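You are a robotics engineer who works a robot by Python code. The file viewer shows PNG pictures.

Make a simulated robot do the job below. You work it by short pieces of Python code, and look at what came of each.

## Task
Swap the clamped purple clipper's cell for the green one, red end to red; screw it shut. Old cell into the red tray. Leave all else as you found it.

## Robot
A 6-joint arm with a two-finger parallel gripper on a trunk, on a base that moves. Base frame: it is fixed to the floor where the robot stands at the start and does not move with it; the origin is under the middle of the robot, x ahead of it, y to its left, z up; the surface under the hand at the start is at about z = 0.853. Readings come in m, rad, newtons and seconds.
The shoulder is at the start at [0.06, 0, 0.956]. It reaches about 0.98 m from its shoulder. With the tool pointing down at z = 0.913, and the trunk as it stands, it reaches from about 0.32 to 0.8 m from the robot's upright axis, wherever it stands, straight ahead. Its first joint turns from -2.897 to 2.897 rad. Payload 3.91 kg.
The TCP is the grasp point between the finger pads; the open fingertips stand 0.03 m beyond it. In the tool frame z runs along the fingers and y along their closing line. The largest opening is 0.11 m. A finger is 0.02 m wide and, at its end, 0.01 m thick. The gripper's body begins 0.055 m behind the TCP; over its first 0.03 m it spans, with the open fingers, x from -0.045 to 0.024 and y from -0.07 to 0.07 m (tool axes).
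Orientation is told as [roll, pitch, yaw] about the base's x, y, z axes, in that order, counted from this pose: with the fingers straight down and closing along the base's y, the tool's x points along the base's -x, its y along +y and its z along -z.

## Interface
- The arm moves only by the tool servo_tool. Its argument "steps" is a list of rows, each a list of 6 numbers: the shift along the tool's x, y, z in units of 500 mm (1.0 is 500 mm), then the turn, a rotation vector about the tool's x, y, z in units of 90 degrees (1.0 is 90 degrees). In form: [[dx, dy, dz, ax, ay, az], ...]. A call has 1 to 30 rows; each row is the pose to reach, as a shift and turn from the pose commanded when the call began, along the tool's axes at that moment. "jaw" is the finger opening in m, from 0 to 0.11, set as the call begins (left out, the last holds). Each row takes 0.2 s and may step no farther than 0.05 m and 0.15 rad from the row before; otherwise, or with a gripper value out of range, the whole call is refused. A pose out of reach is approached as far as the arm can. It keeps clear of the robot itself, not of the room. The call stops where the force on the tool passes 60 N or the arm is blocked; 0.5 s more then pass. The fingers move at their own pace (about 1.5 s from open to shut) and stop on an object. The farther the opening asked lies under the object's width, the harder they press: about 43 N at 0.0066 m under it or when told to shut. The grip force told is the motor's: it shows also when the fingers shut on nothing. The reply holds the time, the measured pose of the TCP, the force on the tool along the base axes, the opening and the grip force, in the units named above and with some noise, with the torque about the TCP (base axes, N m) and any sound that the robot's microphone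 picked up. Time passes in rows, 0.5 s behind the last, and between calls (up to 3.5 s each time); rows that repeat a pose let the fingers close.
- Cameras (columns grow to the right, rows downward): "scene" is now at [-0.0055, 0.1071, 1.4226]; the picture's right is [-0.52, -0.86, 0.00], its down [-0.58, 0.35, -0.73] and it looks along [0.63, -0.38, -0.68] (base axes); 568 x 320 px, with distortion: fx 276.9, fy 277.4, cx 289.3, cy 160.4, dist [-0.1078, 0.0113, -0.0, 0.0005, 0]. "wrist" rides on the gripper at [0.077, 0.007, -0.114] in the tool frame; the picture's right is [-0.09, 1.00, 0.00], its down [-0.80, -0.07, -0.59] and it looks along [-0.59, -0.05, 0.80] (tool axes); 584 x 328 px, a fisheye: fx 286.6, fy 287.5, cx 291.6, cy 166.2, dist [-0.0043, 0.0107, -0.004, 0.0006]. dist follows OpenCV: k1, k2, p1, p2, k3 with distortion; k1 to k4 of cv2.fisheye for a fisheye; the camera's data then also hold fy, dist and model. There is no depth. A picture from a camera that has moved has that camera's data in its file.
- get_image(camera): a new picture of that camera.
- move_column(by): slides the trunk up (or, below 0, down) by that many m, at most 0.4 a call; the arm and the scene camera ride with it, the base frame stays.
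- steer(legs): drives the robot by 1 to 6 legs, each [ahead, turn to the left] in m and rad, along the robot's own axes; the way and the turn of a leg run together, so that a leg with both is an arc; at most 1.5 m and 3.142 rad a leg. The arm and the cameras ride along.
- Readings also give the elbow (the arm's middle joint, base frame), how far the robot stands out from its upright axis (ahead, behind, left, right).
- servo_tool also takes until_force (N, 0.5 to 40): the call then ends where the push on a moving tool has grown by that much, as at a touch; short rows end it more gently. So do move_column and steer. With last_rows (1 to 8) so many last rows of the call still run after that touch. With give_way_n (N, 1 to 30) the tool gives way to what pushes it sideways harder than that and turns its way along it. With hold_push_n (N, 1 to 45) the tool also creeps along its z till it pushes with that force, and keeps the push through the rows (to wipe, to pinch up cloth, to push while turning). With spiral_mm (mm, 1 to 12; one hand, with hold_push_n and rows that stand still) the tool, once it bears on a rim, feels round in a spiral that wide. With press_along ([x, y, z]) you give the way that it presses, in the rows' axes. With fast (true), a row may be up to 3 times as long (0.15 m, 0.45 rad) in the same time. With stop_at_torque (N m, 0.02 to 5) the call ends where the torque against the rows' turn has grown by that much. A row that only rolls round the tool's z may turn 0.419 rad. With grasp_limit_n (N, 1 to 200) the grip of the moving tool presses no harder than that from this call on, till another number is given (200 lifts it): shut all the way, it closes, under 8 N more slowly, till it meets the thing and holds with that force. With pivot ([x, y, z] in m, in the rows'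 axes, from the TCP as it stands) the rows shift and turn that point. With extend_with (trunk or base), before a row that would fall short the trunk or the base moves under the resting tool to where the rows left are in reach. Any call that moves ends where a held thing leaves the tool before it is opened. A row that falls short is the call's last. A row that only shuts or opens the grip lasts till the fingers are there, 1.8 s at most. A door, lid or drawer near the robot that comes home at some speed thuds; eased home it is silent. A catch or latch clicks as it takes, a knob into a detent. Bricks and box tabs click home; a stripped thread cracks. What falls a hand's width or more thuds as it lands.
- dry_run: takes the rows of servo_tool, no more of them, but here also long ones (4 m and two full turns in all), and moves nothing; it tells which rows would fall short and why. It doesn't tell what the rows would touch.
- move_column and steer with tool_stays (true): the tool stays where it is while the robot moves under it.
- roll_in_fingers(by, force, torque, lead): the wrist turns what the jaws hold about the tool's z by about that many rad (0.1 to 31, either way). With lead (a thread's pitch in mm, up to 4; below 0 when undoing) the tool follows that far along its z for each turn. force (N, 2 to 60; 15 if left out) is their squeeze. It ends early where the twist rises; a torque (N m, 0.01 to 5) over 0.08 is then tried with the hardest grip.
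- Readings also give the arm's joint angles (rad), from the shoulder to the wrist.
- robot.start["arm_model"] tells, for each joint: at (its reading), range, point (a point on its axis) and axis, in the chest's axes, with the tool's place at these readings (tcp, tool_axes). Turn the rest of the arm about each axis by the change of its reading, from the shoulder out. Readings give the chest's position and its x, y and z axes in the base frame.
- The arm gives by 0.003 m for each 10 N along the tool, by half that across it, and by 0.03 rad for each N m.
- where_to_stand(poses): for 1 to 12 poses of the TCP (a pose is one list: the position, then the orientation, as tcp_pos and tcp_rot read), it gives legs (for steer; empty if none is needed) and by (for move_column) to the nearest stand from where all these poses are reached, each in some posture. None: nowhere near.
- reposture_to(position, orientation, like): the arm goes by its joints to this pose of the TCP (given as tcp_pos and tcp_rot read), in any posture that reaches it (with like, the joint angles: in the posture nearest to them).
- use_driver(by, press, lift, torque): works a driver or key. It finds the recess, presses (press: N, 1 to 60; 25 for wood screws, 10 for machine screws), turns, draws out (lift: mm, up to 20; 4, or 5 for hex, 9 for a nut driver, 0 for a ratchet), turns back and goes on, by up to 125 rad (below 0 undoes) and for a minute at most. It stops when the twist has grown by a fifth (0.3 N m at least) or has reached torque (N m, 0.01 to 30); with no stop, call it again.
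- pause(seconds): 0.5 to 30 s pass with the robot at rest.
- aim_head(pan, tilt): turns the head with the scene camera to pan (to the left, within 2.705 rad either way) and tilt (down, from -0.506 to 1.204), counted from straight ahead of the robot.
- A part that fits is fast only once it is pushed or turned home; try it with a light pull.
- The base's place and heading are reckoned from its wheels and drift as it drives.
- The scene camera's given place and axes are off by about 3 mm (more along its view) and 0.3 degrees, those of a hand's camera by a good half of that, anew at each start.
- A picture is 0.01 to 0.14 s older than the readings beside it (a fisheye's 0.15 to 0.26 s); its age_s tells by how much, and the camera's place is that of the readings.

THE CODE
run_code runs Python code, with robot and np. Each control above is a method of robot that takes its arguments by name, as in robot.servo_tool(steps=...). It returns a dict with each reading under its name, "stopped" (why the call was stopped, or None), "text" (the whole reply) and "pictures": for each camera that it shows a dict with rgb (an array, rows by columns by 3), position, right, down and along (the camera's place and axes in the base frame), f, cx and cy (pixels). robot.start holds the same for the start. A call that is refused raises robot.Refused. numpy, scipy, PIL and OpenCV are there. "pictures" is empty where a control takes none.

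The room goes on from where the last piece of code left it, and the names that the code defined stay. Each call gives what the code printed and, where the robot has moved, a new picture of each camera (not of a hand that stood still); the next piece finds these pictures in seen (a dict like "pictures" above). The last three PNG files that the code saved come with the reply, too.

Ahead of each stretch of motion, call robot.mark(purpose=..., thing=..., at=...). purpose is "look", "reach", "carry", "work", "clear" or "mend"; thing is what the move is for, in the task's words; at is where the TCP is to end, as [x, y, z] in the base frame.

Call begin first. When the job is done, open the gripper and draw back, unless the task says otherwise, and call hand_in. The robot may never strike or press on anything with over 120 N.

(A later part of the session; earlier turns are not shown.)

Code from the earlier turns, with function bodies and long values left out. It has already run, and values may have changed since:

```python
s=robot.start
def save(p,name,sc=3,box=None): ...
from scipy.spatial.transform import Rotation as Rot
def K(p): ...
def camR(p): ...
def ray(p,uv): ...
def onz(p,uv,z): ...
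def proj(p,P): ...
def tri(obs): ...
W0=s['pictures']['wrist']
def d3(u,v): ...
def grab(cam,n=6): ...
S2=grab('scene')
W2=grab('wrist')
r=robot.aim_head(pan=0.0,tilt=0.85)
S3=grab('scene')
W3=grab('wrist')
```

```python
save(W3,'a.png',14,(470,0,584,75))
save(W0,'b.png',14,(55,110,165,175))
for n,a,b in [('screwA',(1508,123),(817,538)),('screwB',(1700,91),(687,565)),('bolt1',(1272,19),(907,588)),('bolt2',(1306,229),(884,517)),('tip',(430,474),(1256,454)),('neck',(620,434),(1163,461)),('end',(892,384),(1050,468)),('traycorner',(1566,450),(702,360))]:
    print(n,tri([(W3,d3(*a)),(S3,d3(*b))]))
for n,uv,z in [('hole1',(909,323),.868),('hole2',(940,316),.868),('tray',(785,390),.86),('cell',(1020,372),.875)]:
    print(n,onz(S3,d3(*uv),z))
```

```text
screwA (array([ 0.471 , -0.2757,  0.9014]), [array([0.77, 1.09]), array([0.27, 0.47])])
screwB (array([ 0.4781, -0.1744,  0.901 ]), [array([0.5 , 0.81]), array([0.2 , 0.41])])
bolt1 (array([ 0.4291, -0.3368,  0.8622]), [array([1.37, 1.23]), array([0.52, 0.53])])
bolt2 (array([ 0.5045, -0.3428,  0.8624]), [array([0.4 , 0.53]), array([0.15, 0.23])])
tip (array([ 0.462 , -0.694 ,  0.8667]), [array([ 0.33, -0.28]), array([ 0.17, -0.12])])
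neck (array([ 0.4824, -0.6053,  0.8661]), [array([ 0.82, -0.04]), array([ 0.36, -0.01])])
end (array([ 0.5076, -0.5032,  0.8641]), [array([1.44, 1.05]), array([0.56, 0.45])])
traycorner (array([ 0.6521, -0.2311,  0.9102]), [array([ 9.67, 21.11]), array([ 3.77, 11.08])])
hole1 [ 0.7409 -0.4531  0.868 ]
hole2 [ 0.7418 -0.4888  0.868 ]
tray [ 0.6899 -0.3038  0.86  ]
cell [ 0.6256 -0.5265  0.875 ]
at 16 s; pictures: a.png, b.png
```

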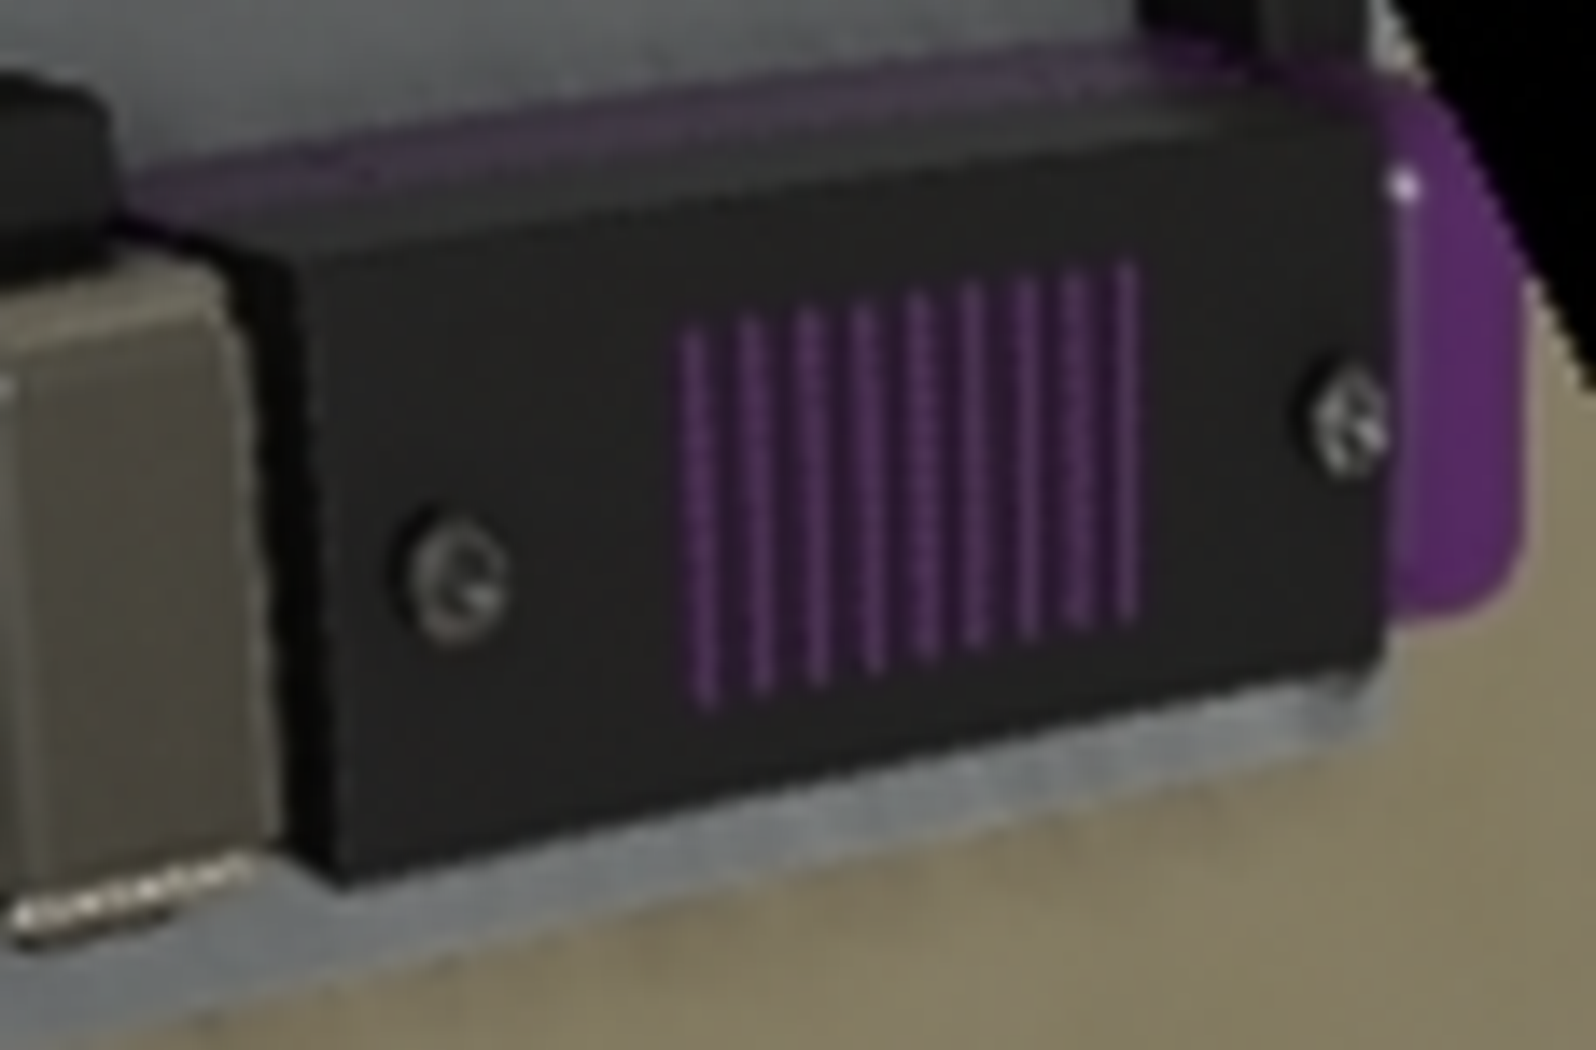

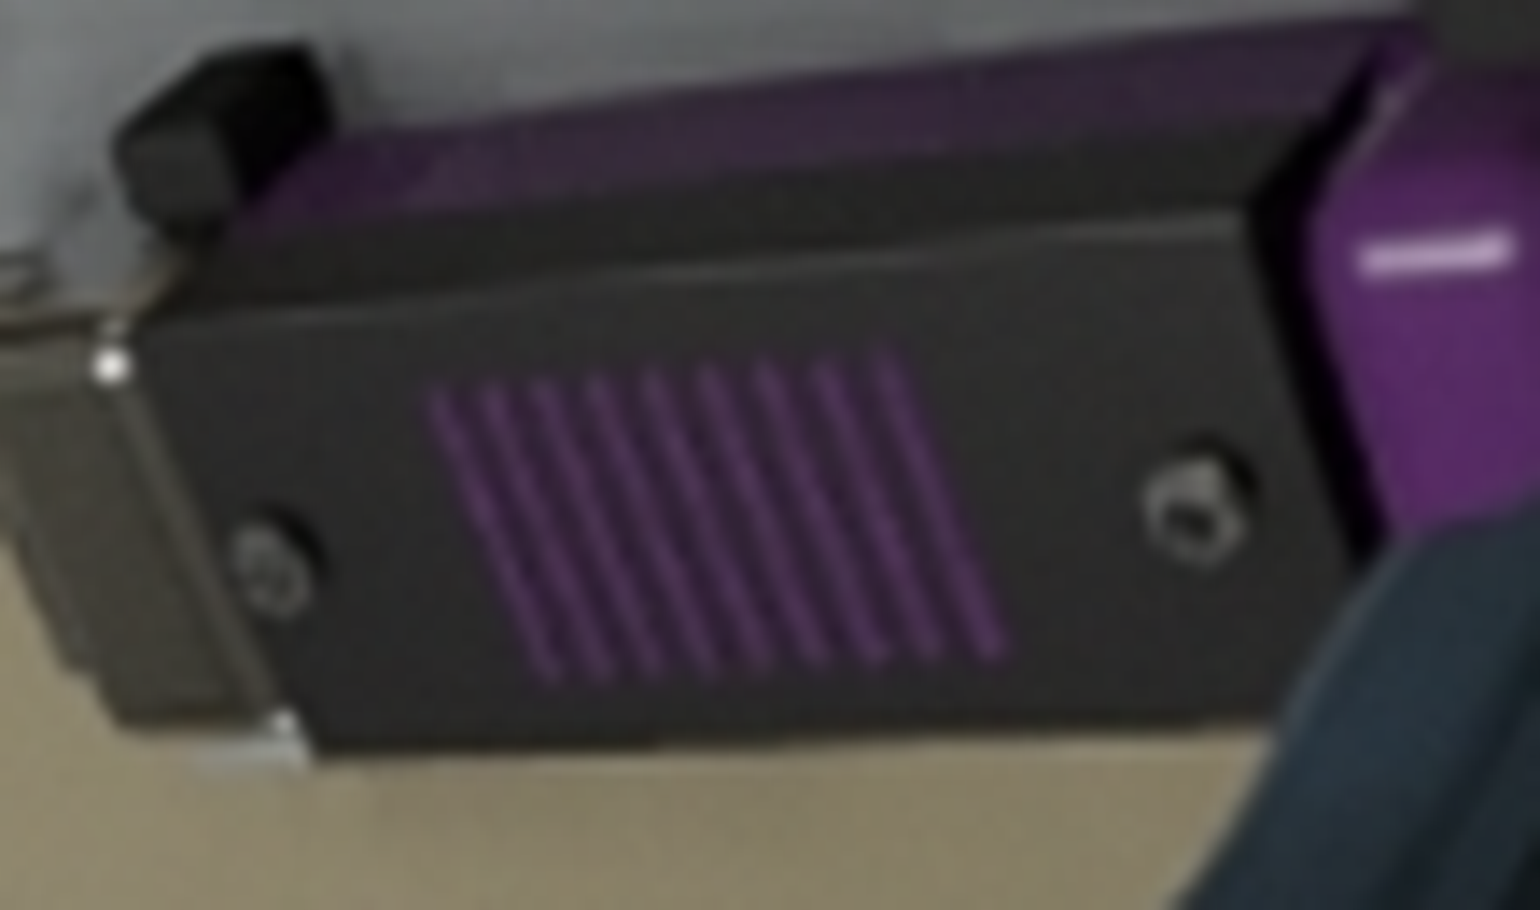

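```python
R0=np.diag([-1.,1,-1])
def RM(rpy): return Rot.from_euler('xyz',rpy).as_matrix()@R0
def RPY(R): return Rot.from_matrix(R@R0).as_euler('xyz')
last=r
def cur(): return np.array(last['tcp_pos']),RM(last['tcp_rot'])
def brief(r):
    print('t',r['clock'],'pos',r['tcp_pos'],'rot',r['tcp_rot'],'F',r['ft_force'],'T',r['torque'],'open',r['opening'],'grip',r['grip_force'],'stop',r['stopped'])
    known=('clock','tcp_pos','tcp_rot','ft_force:','torque:','opening','grip_force','elbow','trunk travel','robot x','stands out','chest','head pan')
    for l in r['text'].split('\n'):
        if not l.startswith(known): print('   ',l)
def rows_for(poses,p0,Rr):
    return [list(np.r_[Rr.T@(p-p0)/0.5,Rot.from_matrix(Rr.T@R).as_rotvec()/(np.pi/2)]) for p,R in poses]
def plan(way,rpy,v=0.04,w=0.135,blend=0.04,rot_span=(0,1),nmin=3):
    p0,Rr=cur(); e0=np.array(last['tcp_rot'],float); e1=e0 if rpy is None else np.array(rpy,float)
    pts=[p0]+[np.array(x,float) for x in way]
    dense=[pts[0]]
    for i in range(1,len(pts)-1):
        a,b,c=pts[i-1],pts[i],pts[i+1]
        la,lc=np.linalg.norm(b-a),np.linalg.norm(c-b)
        A=b+(a-b)/la*min(blend,la/2); C=b+(c-b)/lc*min(blend,lc/2)
        for t in np.linspace(0,1,15): dense.append((1-t)**2*A+2*t*(1-t)*b+t*t*C)
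    dense.append(pts[-1]); dense=np.array(dense)
    sl=np.r_[0,np.cumsum(np.linalg.norm(np.diff(dense,axis=0),axis=1))]+np.arange(len(dense))*1e-12; L=sl[-1]
    for n in range(nmin,200):
        k=np.arange(n)+.5; ramp=min(3,n/2)
        vel=np.minimum(1,np.minimum(k,n-k)/ramp); u=np.cumsum(vel)/vel.sum()
        P=np.stack([np.interp(u*L,sl,dense[:,j]) for j in range(3)],1)
        ur=np.clip((u-rot_span[0])/(rot_span[1]-rot_span[0]),0,1)
        Rs=[RM(e0+(e1-e0)*x) for x in ur]
        dp=np.linalg.norm(np.diff(np.vstack([p0,P]),axis=0),axis=1).max()
        dr=max(Rot.from_matrix(a.T@b).magnitude() for a,b in zip([Rr]+Rs[:-1],Rs))
        if dp<=v and dr<=w: break
    return list(zip(P,Rs))
def go(way,rpy=None,v=0.04,w=0.135,blend=0.04,rot_span=(0,1),nmin=3,hold=0,dry=False,**kw):
    global last
    if np.ndim(way)==1: way=[way]
    poses=plan(way,rpy,v,w,blend,rot_span,nmin); poses+= [poses[-1]]*hold
    p0,Rr=cur()
    if dry:
        print(len(poses),robot.dry_run(steps=rows_for(poses[::max(1,int(np.ceil(len(poses)/29)))]+[poses[-1]],p0,Rr))['text']); return
    while poses:
        ch,poses=poses[:30],poses[30:]
        last=robot.servo_tool(steps=rows_for(ch,p0,Rr),**kw)
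        p0,Rr=ch[-1]
        if last['stopped']: break
    brief(last); return last
def cam_in_tool(p,r):
    Rr=RM(r['tcp_rot']); return Rr.T@(np.array(p['position'])-np.array(r['tcp_pos'])),Rr.T@camR(p)
ct,cR=cam_in_tool(W0,s); print(ct,cR); print(cam_in_tool(W3,last))
save(W3,'a.png',14,(165,110,225,170)); save(W3,'b.png',14,(365,90,425,150))
```

```text
[ 0.0791  0.007  -0.1126] [[-0.0882 -0.8013 -0.5917]
 [ 0.9961 -0.071  -0.0523]
 [-0.0001 -0.594   0.8044]]
(array([ 0.0777,  0.0064, -0.114 ]), array([[-0.088 , -0.8006, -0.5927],
       [ 0.9961, -0.0706, -0.0525],
       [ 0.0002, -0.595 ,  0.8037]]))
at 16 s; pictures: a.png, b.png
```

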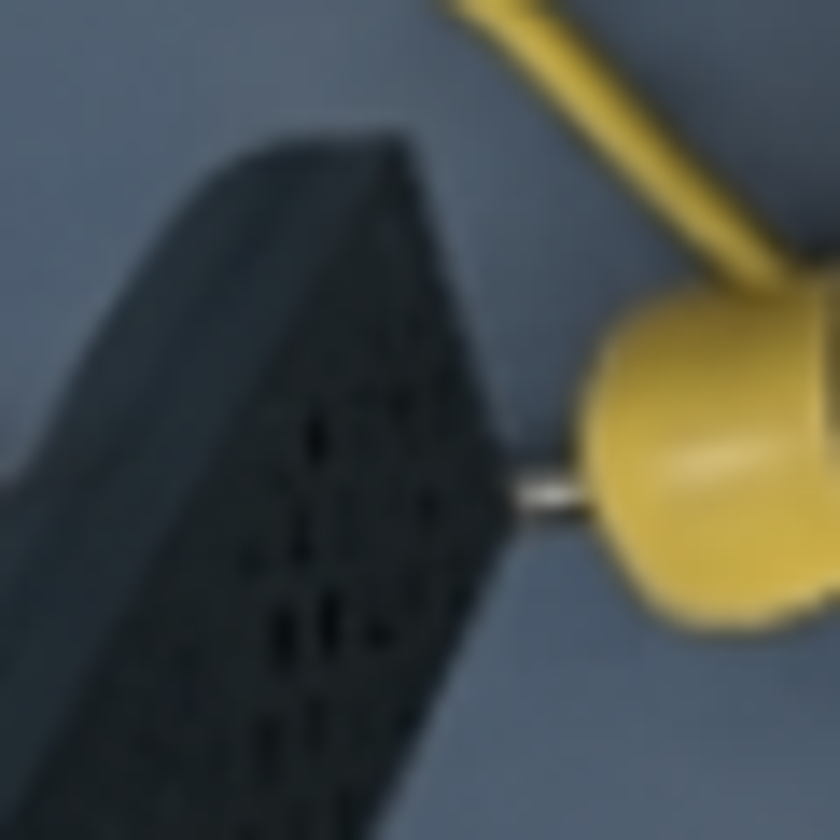

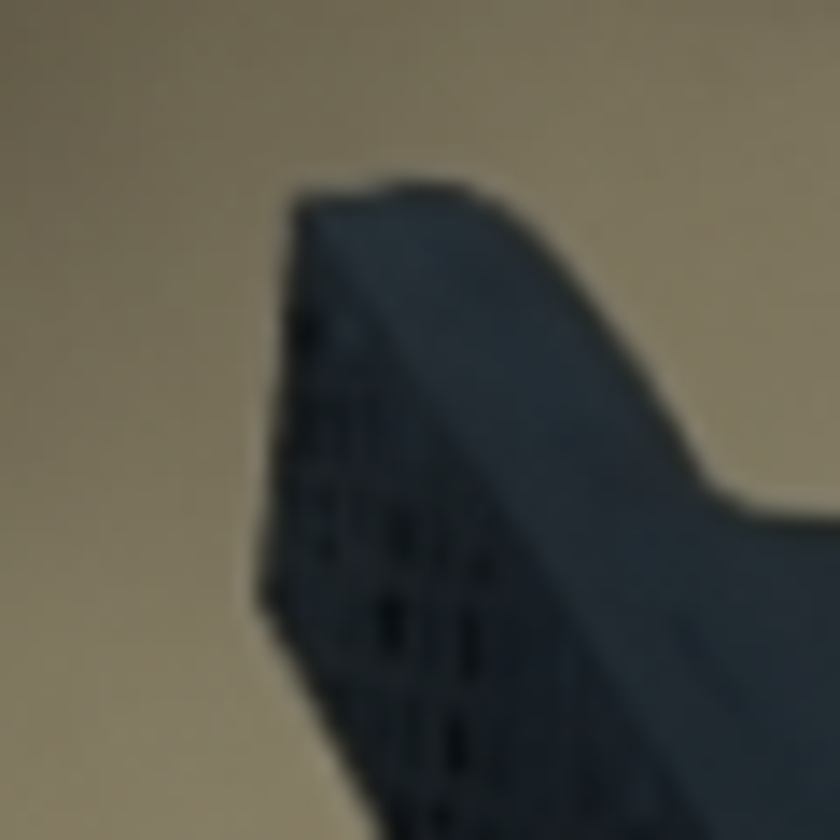

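```python
from scipy.optimize import least_squares
def dz(u,v,sc,x0,y0): return (x0+(u+.5)/sc-.5,y0+(v+.5)/sc-.5)
cs=[dz(408,130,14,165,110),dz(520,520,14,165,110),dz(292,190,14,365,90),dz(253,592,14,365,90)]
def toolcam(t,Rc):
    p=dict(W3);p['position']=np.array(t);p['right'],p['down'],p['along']=Rc.T;return p
cRm=Rot.from_matrix(np.stack([cam_in_tool(W0,s)[1],cam_in_tool(W3,last)[1]])).mean().as_matrix()
def res(x,free):
    w=x[3] if free else .01
    P=[[w,-.055,.03],[-w,-.055,.03],[w,.055,.03],[-w,.055,.03]]
    return (proj(toolcam(x[:3],cRm),P)-np.array(cs)).ravel()
for free in (0,1):
    o=least_squares(res,[.077,.007,-.114,.01],args=(free,));print(o.x,o.fun)
print(res([.077,.007,-.114],0))
for i in range(4):
    q=robot.get_image(camera='wrist');print(list(q.keys()),q['pictures']['wrist']['position'],q['pictures']['wrist']['along'])
am=s['arm_model']
def fk(q,r=None):
    r=r or last
    Rr=np.eye(3);t=np.zeros(3)
    for i in range(7):
        ax=np.array(am['axis'][i],float)
        if not ax.any(): continue
        ax/=np.linalg.norm(ax);pt=np.array(am['point'][i])
        Ri=Rot.from_rotvec(ax*(q[i]-am['at'][i])).as_matrix()
        t=t+Rr@(pt-Ri@pt);Rr=Rr@Ri
    C=np.array(r['chest axes']).T
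    return C@(Rr@np.array(am['tcp'])+t)+np.array(r['chest position']),C@Rr@np.array(am['tool_axes']).T
p,R=fk(last['joint angles']);print(p,RPY(R),last['tcp_pos'])
```

```text
[ 0.0764  0.0081 -0.114   0.01  ] [-0.0585 -0.7919  0.2312  0.1295 -0.2402 -0.595   0.0563  1.3076]
[ 0.0763  0.0081 -0.1138  0.0095] [ 0.0121 -0.1226 -0.0824 -0.5538 -0.1818  0.099   0.2263  0.565 ]
[ 1.8561 -0.1674  2.0627  0.7244  1.4624  0.2336  1.6537  2.0092]
['stopped', 'text', 'taken', 'pictures'] [ 0.366  -0.4494  1.1347] [ 0.5474 -0.2393 -0.8019]
['stopped', 'text', 'taken', 'pictures'] [ 0.366  -0.4494  1.1347] [ 0.5474 -0.2393 -0.8019]
['stopped', 'text', 'taken', 'pictures'] [ 0.366  -0.4494  1.1347] [ 0.5474 -0.2393 -0.8019]
['stopped', 'text', 'taken', 'pictures'] [ 0.366  -0.4494  1.1347] [ 0.5474 -0.2393 -0.8019]
[ 0.4387 -0.4806  1.0211] [-0.0002 -0.0036 -0.3247] [0.438, -0.4803, 1.0209]
at 16 s; pictures: none, as the robot has not moved
```

```python
CT=np.array([0.0763,0.0081,-0.1138]); CT0=np.array([0.077,0.007,-0.114])
def wr(n=5):
    p=grab('wrist',n); return fixw(p,last)
def fixw(p,r):
    p=dict(p); Rc=camR(p); Rt=Rc@cRm.T
    p['given']=np.array(p['position']); p['tcp']=np.array(r['tcp_pos']); p['Rt']=RM(r['tcp_rot'])
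    p['tcp_c']=p['given']-Rt@CT0; p['Rt_c']=Rt
    p['position']=p['tcp_c']+Rt@CT
    print('tcp by cam',p['tcp_c'],RPY(Rt),'reading',p['tcp'],r['tcp_rot'])
    return p
W3c=fixw(W3,last)
robot.mark(purpose="reach",thing="first screw of the clipper's cover",at=[0.471,-0.2757,0.929])
go([[0.462,-0.32,1.01],[0.471,-0.2757,0.968]],[0,0,-0.07],jaw=0.02,blend=0.06)
W4=wr();save(W4,'a.png',3)
```

```text
tcp by cam [ 0.4371 -0.4807  1.021 ] [-0.0002 -0.0036 -0.3239] reading [ 0.438  -0.4803  1.0209] [0.0, -0.003, -0.324]
t 18.3 pos [0.4707, -0.2757, 0.9663] rot [-0.005, 0.006, -0.071] F [0.2, -0.1, -0.8] T [0.03, 0.03, 0.05] open 0.0201 grip 0.1 stop None
    joint angles: [-0.517, 0.054, 0.0, 2.128, -0.003, 0.963, 0.267]
    joints allow a turn about the tool's z of: [2.618, -3.142]
tcp by cam [ 0.4685 -0.2767  0.967 ] [-0.0039  0.0028 -0.0723] reading [ 0.4707 -0.2757  0.9663] [-0.005, 0.006, -0.071]
at 18 s; pictures: scene, wrist, a.png
```

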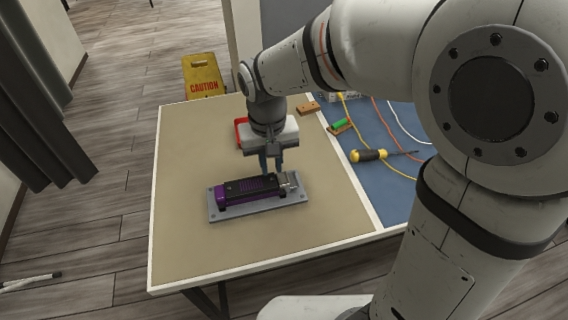

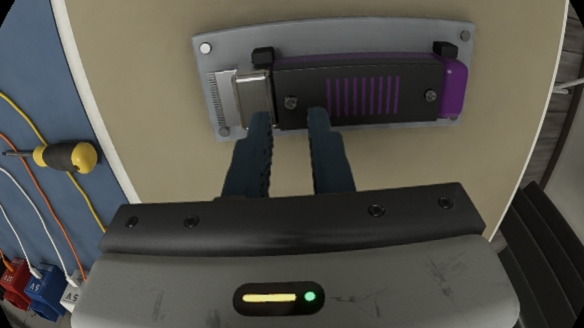

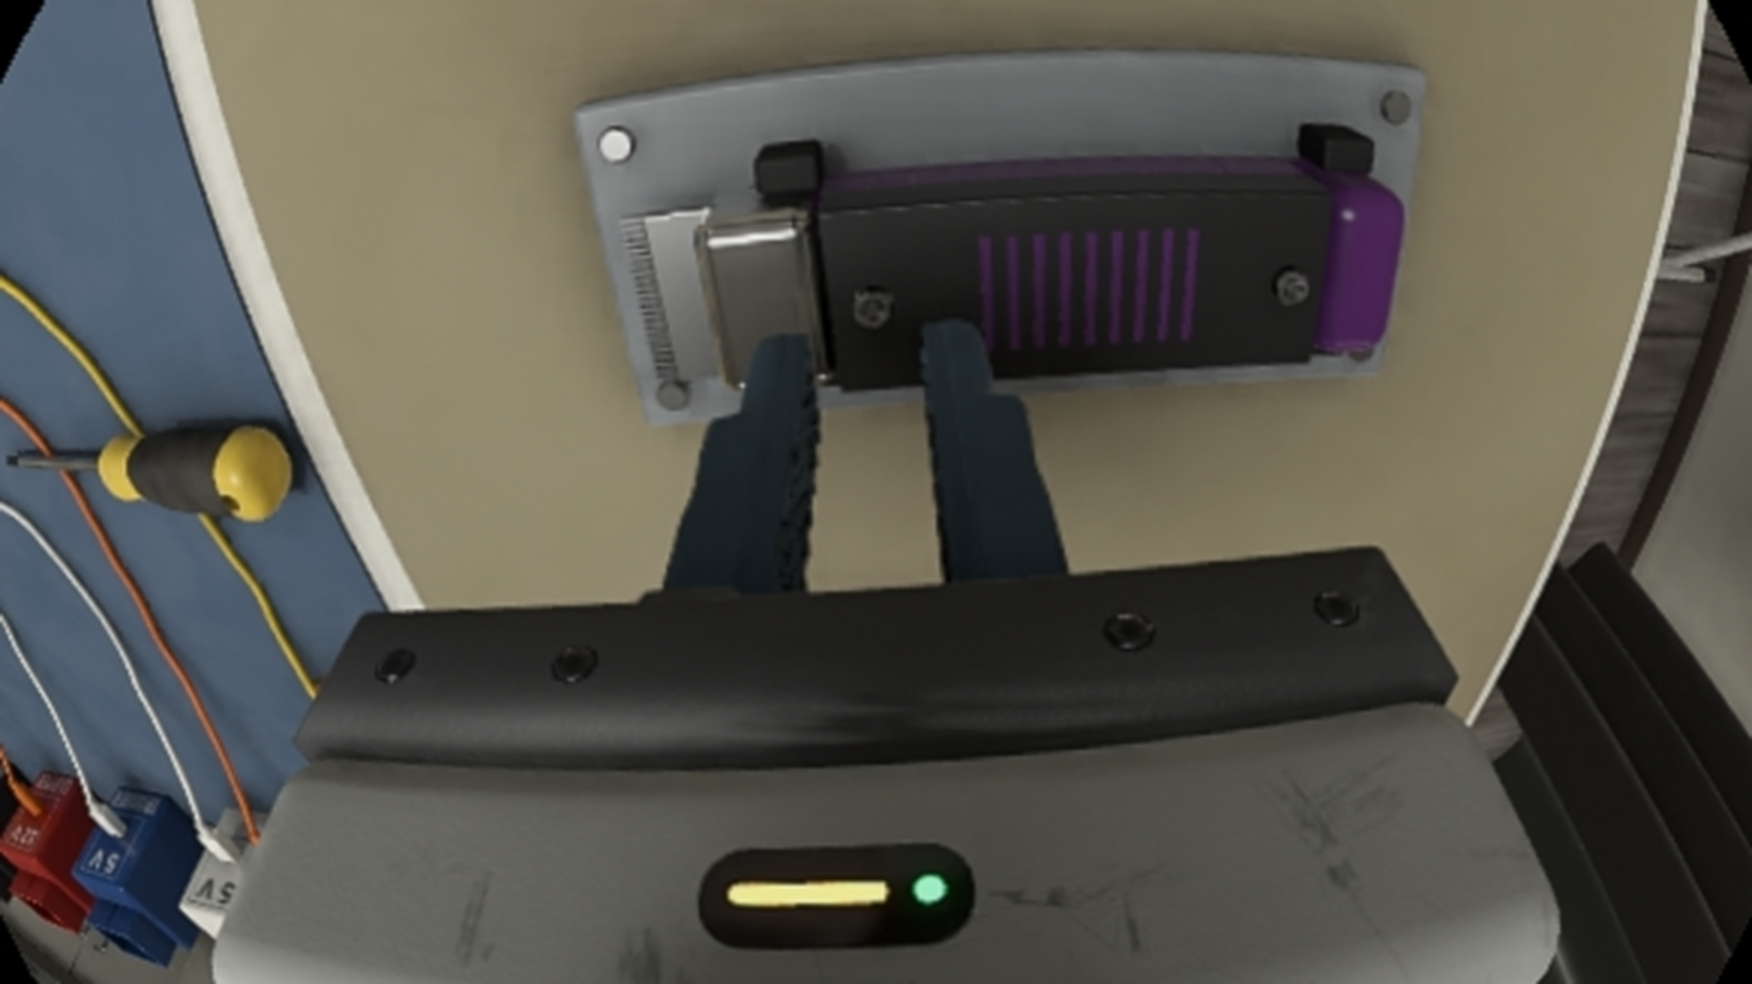

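```python
def gam(p,g=0.6): return (255*(p['rgb']/255.)**g).astype(np.uint8)
save(gam(W4),'a.png',14,(255,60,335,140)); save(gam(W4),'b.png',14,(395,50,475,130))
def alt(p):
    q=dict(p); q['position']=p['tcp']+p['Rt']@CT; q['right'],q['down'],q['along']=(p['Rt']@cRm).T; return q
for n,a,b in [('screwA',dz(460,583,14,470,0),d3(872,308)),('screwB',dz(1350,425,14,470,0),d3(1293,288)),('bolt1',d3(1272,19),d3(615,145)),('bolt2',d3(1306,229),d3(672,395)),('tip',d3(430,474),d3(8,460)),('hole',d3(852,415),d3(230,503)),('cover',dz(345,888,14,470,0),d3(838,391))]:
    print(n,tri([(W3c,a),(W4,b)]),tri([(alt(W3c),a),(alt(W4),b)]))
p,R=fk(last['joint angles']);print(p,RPY(R),last['text'])
print(last['pictures'].keys(), [ (k,v['position']) for k,v in last['pictures'].items()],W4['given'],seen['wrist']['position'])
```

```text
screwA (array([ 0.4704, -0.2767,  0.9024]), [array([-0.08, -0.25]), array([0.05, 0.36])]) (array([ 0.4719, -0.2758,  0.9019]), [array([0.04, 0.13]), array([-0.02, -0.2 ])])
screwB (array([ 0.4776, -0.1756,  0.9011]), [array([-0.02, -0.05]), array([0.01, 0.08])]) (array([ 0.4787, -0.1752,  0.9012]), [array([0.06, 0.19]), array([-0.03, -0.29])])
bolt1 (array([ 0.4283, -0.3377,  0.8635]), [array([0.01, 0.03]), array([-0.  , -0.04])]) (array([ 0.4297, -0.3369,  0.8627]), [array([0.13, 0.5 ]), array([-0.07, -0.63])])
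bolt2 (array([ 0.5043, -0.3426,  0.8629]), [array([-0.01, -0.02]), array([0.  , 0.02])]) (array([ 0.506 , -0.3418,  0.8619]), [array([0.1 , 0.28]), array([-0.05, -0.35])])
tip (array([ 0.4668, -0.7033,  0.8562]), [array([-0.01, -0.03]), array([0.01, 0.03])]) (array([ 0.4688, -0.7044,  0.8546]), [array([0.2 , 0.46]), array([-0.1 , -0.44])])
hole (array([ 0.503 , -0.517 ,  0.8819]), [array([-0.05, -0.13]), array([0.02, 0.13])]) (array([ 0.5052, -0.517 ,  0.8803]), [array([0.13, 0.33]), array([-0.06, -0.33])])
cover (array([ 0.4913, -0.2884,  0.9004]), [array([-0.05, -0.13]), array([0.03, 0.19])]) (array([ 0.4928, -0.2875,  0.8998]), [array([0.07, 0.19]), array([-0.04, -0.26])])
[ 0.47   -0.277   0.9663] [-0.0033  0.0026 -0.073 ] clock: 18.3
tcp_pos: [0.4707, -0.2757, 0.9663]
tcp_rot: [-0.005, 0.006, -0.071]
ft_force: [0.2, -0.1, -0.8]
torque: [0.03, 0.03, 0.05]
opening: 0.0201
grip_force: 0.1
joint angles: [-0.517, 0.054, 0.0, 2.128, -0.003, 0.963, 0.267]
elbow: [0.1562, -0.3367, 1.3528]
joints allow a turn about the tool's z of: [2.618, -3.142]
trunk travel left (down, up): [-0.381, 0.229]
robot x, y, heading: [0.0383, -0.3299, -0.319]
stands out: [0.451, 0.26, 0.263, 0.263]
chest position: [0.0368, -0.3305, 0.9551]
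chest axes: [[0.9477, -0.3191, 0.0], [0.3191, 0.9477, 0.0001], [0.0, -0.0001, 1.0]]
head pan, tilt: [0.0, 0.85]
dict_keys([]) [] [ 0.3926 -0.2637  1.0812] [ 0.3926 -0.2637  1.0812]
at 18 s; pictures: a.png, b.png
```

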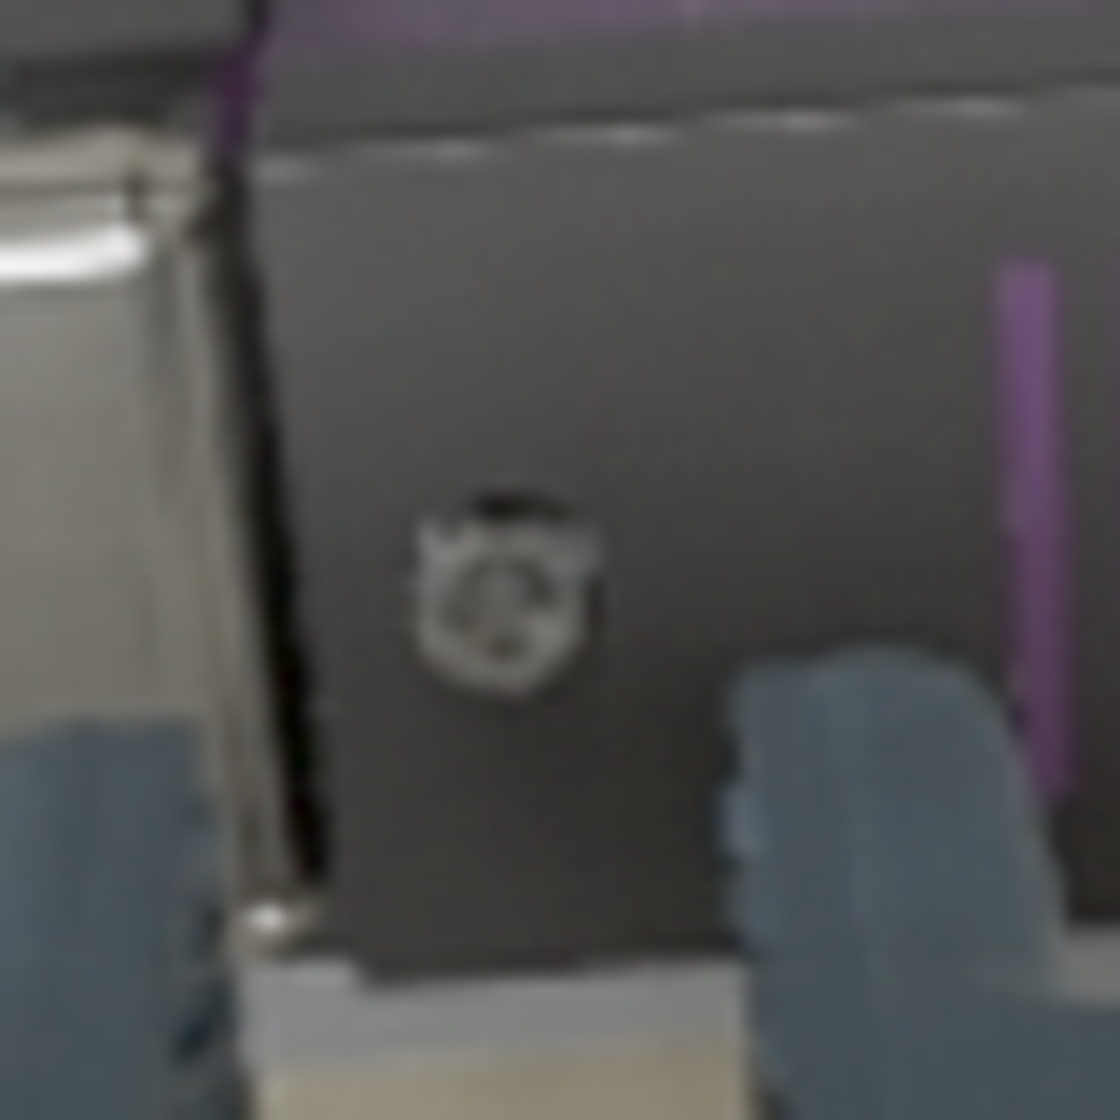

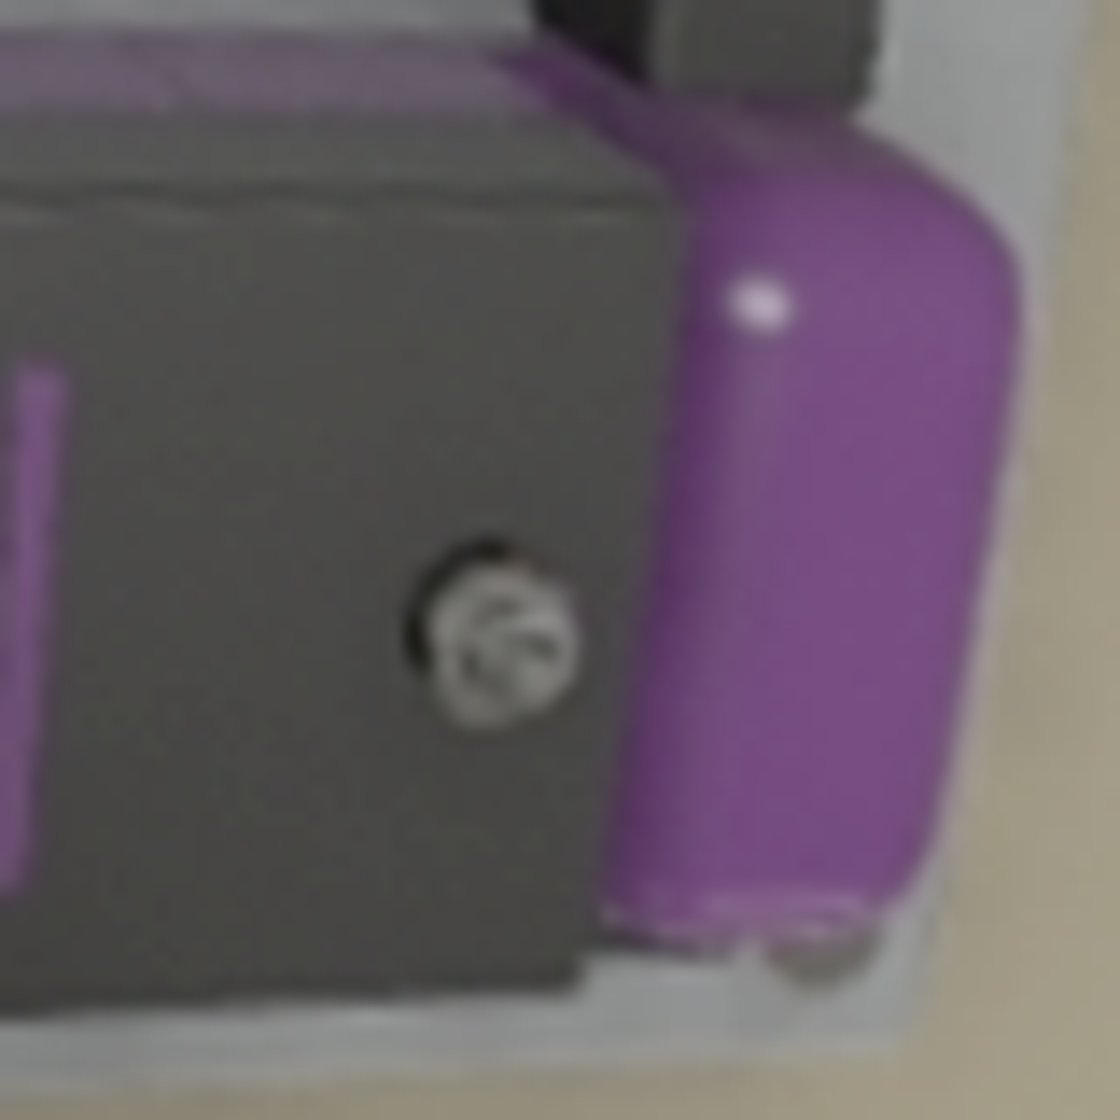

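```python
def true_pose():
    p=robot.get_image(camera='wrist')['pictures']['wrist']; Rt=camR(p)@cRm.T
    return np.array(p['position'])-Rt@CT0,Rt
def cur(): return true_pose()
_src_yaw=[-0.07]
def plan(way,rpy,v=0.04,w=0.135,blend=0.04,rot_span=(0,1),nmin=3):
    p0,Rr=cur(); e0=RPY(Rr); e1=e0 if rpy is None else np.array(rpy,float)
    pts=[p0]+[np.array(x,float) for x in way]
    dense=[pts[0]]
    for i in range(1,len(pts)-1):
        a,b,c=pts[i-1],pts[i],pts[i+1]
        la,lc=np.linalg.norm(b-a),np.linalg.norm(c-b)
        A=b+(a-b)/la*min(blend,la/2); C=b+(c-b)/lc*min(blend,lc/2)
        for t in np.linspace(0,1,15): dense.append((1-t)**2*A+2*t*(1-t)*b+t*t*C)
    dense.append(pts[-1]); dense=np.array(dense)
    sl=np.r_[0,np.cumsum(np.linalg.norm(np.diff(dense,axis=0),axis=1))]+np.arange(len(dense))*1e-12; L=sl[-1]
    for n in range(nmin,200):
        k=np.arange(n)+.5; ramp=min(3,n/2)
        vel=np.minimum(1,np.minimum(k,n-k)/ramp); u=np.cumsum(vel)/vel.sum()
        P=np.stack([np.interp(u*L,sl,dense[:,j]) for j in range(3)],1)
        ur=np.clip((u-rot_span[0])/(rot_span[1]-rot_span[0]),0,1)
        Rs=[RM(e0+(e1-e0)*x) for x in ur]
        dp=np.linalg.norm(np.diff(np.vstack([p0,P]),axis=0),axis=1).max()
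        dr=max(Rot.from_matrix(a.T@b).magnitude() for a,b in zip([Rr]+Rs[:-1],Rs))
        if dp<=v and dr<=w: break
    return list(zip(P,Rs))
_b=brief
def brief(r):
    _b(r); p,R=true_pose(); print('    TRUE tcp',p,'rpy',RPY(R),'tip',p+R[:,2]*.03)
SA=np.array([0.4704,-0.2767,0.9022]);SB=np.array([0.4776,-0.1759,0.9018])
go([[SA[0],SA[1],0.937]],[0,0,-0.07],jaw=0.016,v=0.012)
W5=wr();save(gam(W5),'a.png',14,(255,80,335,160))
print(proj(W5,SA),proj(W5,SB))
```

```text
t 19.4 pos [0.4756, -0.2767, 0.9365] rot [0.005, 0.002, -0.07] F [0.5, 0.6, -0.1] T [-0.02, 0.02, 0.02] open 0.0161 grip 0.1 stop None
    joint angles: [-0.511, 0.103, 0.0, 2.161, 0.005, 0.876, 0.255]
    joints allow a turn about the tool's z of: [2.618, -3.142]
    TRUE tcp [ 0.4734 -0.2769  0.9367] rpy [ 0.0049 -0.0002 -0.0714] tip [ 0.4734 -0.2768  0.9067]
tcp by cam [ 0.4734 -0.2769  0.9367] [ 0.0049 -0.0002 -0.0714] reading [ 0.4756 -0.2767  0.9365] [0.005, 0.002, -0.07]
[288.5359 115.8822] [449.3441 107.7415]
at 19 s; pictures: scene, wrist, a.png
```

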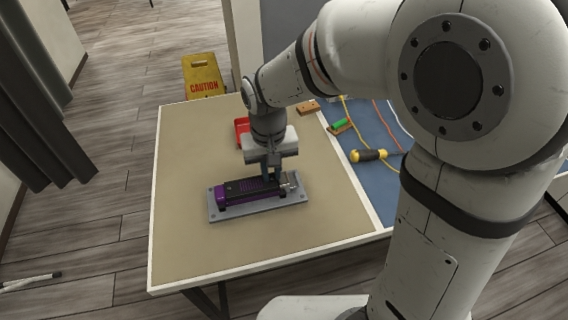

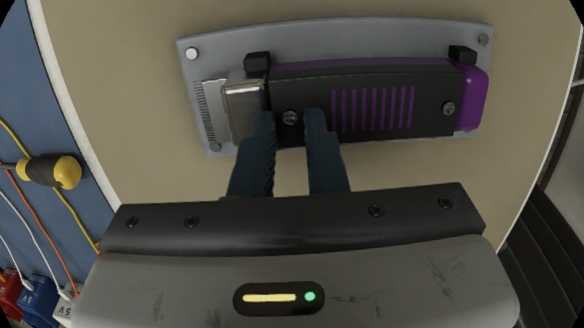

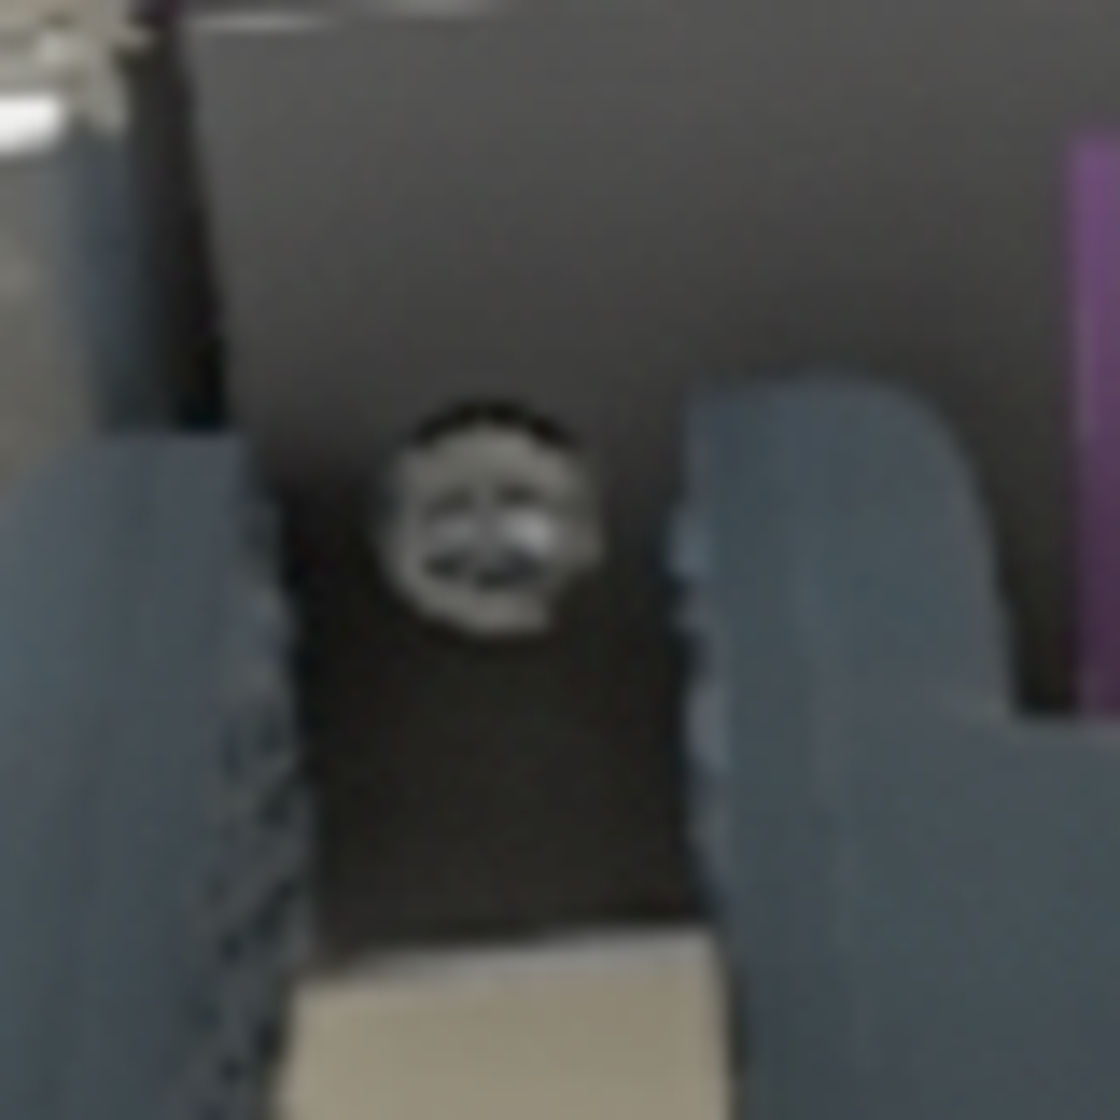

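```python
print(true_pose()[0])
a5=dz(490,530,14,255,80)
print(tri([(W3c,dz(460,583,14,470,0)),(W4,dz(500,610,14,255,60)),(W5,a5)]))
def blob(p,uv,rad=9,bright=True):
    u,v=int(round(uv[0])),int(round(uv[1]));g=p['rgb'][v-rad:v+rad+1,u-rad:u+rad+1].astype(float).mean(2)
    w=np.clip((g-(g.max()+np.median(g))/2)/20+.5,0,1);yy,xx=np.mgrid[-rad:rad+1,-rad:rad+1]
    return (u+(w*xx).sum()/w.sum(),v+(w*yy).sum()/w.sum())
b4,b5=blob(W4,(205,48)),blob(W5,(192,54));print(b4,b5)
print(tri([(W3c,d3(1272,19)),(W4,b4),(W5,b5)]))
TC=toolcam(CT,cRm)
def intool(uv,z): return onz(TC,uv,z)
for z in (.033,.0345,.036): print(intool(a5,z))
print('finger corners',intool(dz(243,433,14,255,80),.03),intool(dz(690,397,14,255,80),.03))
print('head',intool(dz(382,530,14,255,80),.0345),intool(dz(603,520,14,255,80),.0345))
```

```text
[ 0.4734 -0.2769  0.9367]
(array([ 0.4709, -0.2766,  0.9024]), [array([0.09, 0.2 ]), array([0.46, 0.2 ]), array([-0.63, -0.58])])
(np.float64(204.73515210043456), np.float64(48.0492515692902)) (np.float64(190.68773234200742), np.float64(53.378986499706514))
(array([ 0.4288, -0.3376,  0.8633]), [array([0.13, 0.49]), array([0.3 , 0.45]), array([-0.44, -1.21])])
[0.0027 0.0004 0.033 ]
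[0.0019 0.0003 0.0345]
[0.0012 0.0002 0.036 ]
finger corners [ 0.0094 -0.0088  0.03  ] [0.0094 0.0089 0.03  ]
head [ 0.0024 -0.0041  0.0345] [0.002  0.005  0.0345]
at 19 s; pictures: none, as the robot has not moved
```

```python
p,_=cur()
go([[p[0]-0.002,p[1]+0.0004,0.934],[p[0]-0.002,p[1]+0.0004,0.926]],[0.002,0,-0.07],v=0.0012,blend=0.002,until_force=2.5)
W6=wr();save(gam(W6),'a.png',14,(255,80,335,160))
```

```text
t 21.6 pos [0.4735, -0.2752, 0.9329] rot [0.003, 0.0, -0.07] F [0.5, 0.2, 1.3] T [0.01, -0.02, 0.01] open 0.0161 grip 0.1 stop stopped in row 9: the force on the tool changed by as much as was asked; the commanded pose now lies on the row's line, as far along as the tool got
    joint angles: [-0.515, 0.106, 0.0, 2.171, 0.005, 0.864, 0.258]
    joints allow a turn about the tool's z of: [2.618, -3.142]
    stopped in row 9: the force on the tool changed by as much as was asked; the commanded pose now lies on the row's line, as far along as the tool got
    TRUE tcp [ 0.4718 -0.2758  0.9333] rpy [ 0.0036  0.0003 -0.0719] tip [ 0.4718 -0.2757  0.9033]
tcp by cam [ 0.4718 -0.2758  0.9333] [ 0.0036  0.0003 -0.0719] reading [ 0.4735 -0.2752  0.9329] [0.003, 0.0, -0.07]
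at 22 s; pictures: scene, wrist, a.png
```

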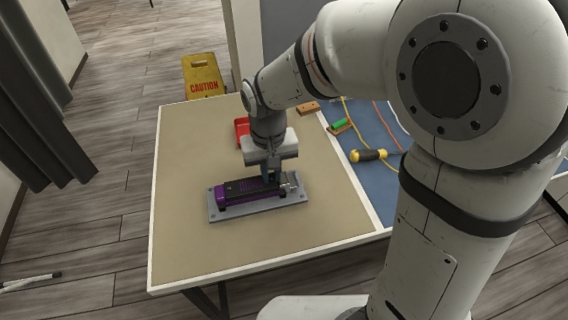

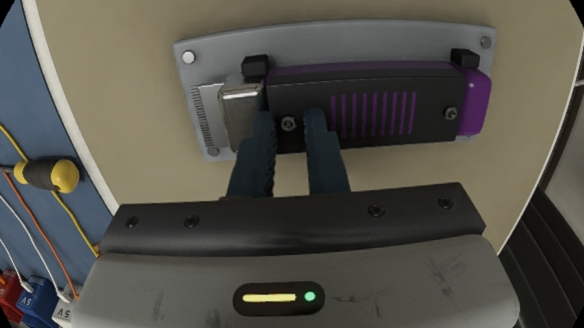

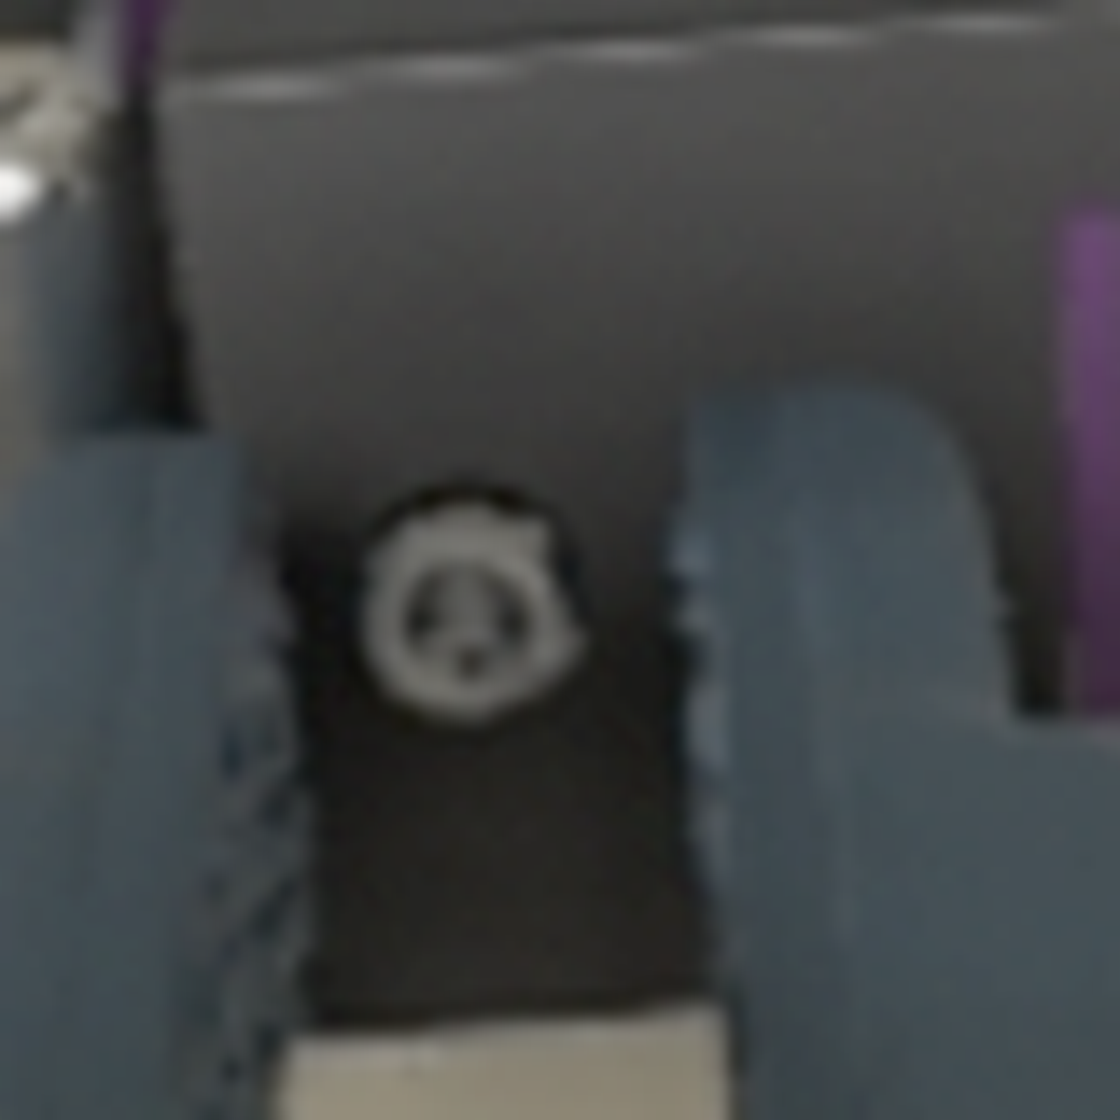

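```python
last=robot.pause(seconds=0.6);brief(last)
c2=[dz(243,433,14,255,80),dz(690,397,14,255,80)]
def res2(x):
    w=x[3];e=x[4]
    P=[[w,-.055-e,.03],[-w,-.055-e,.03],[w,.055+e,.03],[-w,.055+e,.03],[w,-.00805-e,.03],[w,.00805+e,.03]]
    return (proj(toolcam(x[:3],cRm),P)-np.array(cs+c2)).ravel()
o=least_squares(res2,[.077,.007,-.114,.01,0]);print(o.x,o.fun)
CT=o.x[:3];TC=toolcam(CT,cRm)
for p in (W3c,W4,W5,W6): p['position']=p['tcp_c']+p['Rt_c']@CT
a6=dz(468,615,14,255,80)
print(tri([(W3c,dz(460,583,14,470,0)),(W4,dz(500,610,14,255,60)),(W5,a5),(W6,a6)]))
print('cover corner',tri([(W3c,dz(345,888,14,470,0)),(W4,dz(358,990,14,255,60))]),tri([(W3c,dz(1385,655,14,470,0)),(W4,dz(585,990,14,395,50))]))
print('stripe',tri([(W3c,dz(695,325,14,470,0)),(W4,dz(1026,260,14,255,60)),(W5,dz(1096,135,14,255,80))]))
for z in (.025,.026,.027,.028): print(intool(a6,z))
```

```text
t 22.2 pos [0.4735, -0.2752, 0.9329] rot [0.003, 0.0, -0.07] F [1.0, -1.2, 0.3] T [-0.03, 0.01, 0.02] open 0.0161 grip 0.1 stop None
    mean force: [0.38, -0.13, 0.56]
    joint angles: [-0.515, 0.106, 0.0, 2.171, 0.005, 0.864, 0.258]
    TRUE tcp [ 0.4718 -0.2758  0.9332] rpy [ 0.0037  0.0004 -0.0719] tip [ 0.4718 -0.2757  0.9032]
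[ 0.0776  0.0082 -0.1162  0.0096  0.0009] [ 0.0592 -0.0253 -0.0638 -0.5551 -0.1575  0.2041  0.2564  0.5638 -0.053  -0.0799 -0.0537 -0.1133]
(array([ 0.4696, -0.2763,  0.9053]), [array([0.17, 0.31]), array([0.56, 0.46]), array([-0.48, -0.24]), array([-0.36, -0.85])])
cover corner (array([ 0.4904, -0.2876,  0.9024]), [array([-0.01, -0.02]), array([0.  , 0.03])]) (array([ 0.4983, -0.1675,  0.9012]), [array([0.07, 0.18]), array([-0.04, -0.28])])
stripe (array([ 0.4565, -0.2495,  0.9029]), [array([0.09, 0.15]), array([0.  , 0.71]), array([-0.1 , -1.12])])
[ 0.0031 -0.0004  0.025 ]
[ 0.0026 -0.0005  0.026 ]
[ 0.0021 -0.0006  0.027 ]
[ 0.0016 -0.0006  0.028 ]
at 22 s; pictures: scene, wrist
```

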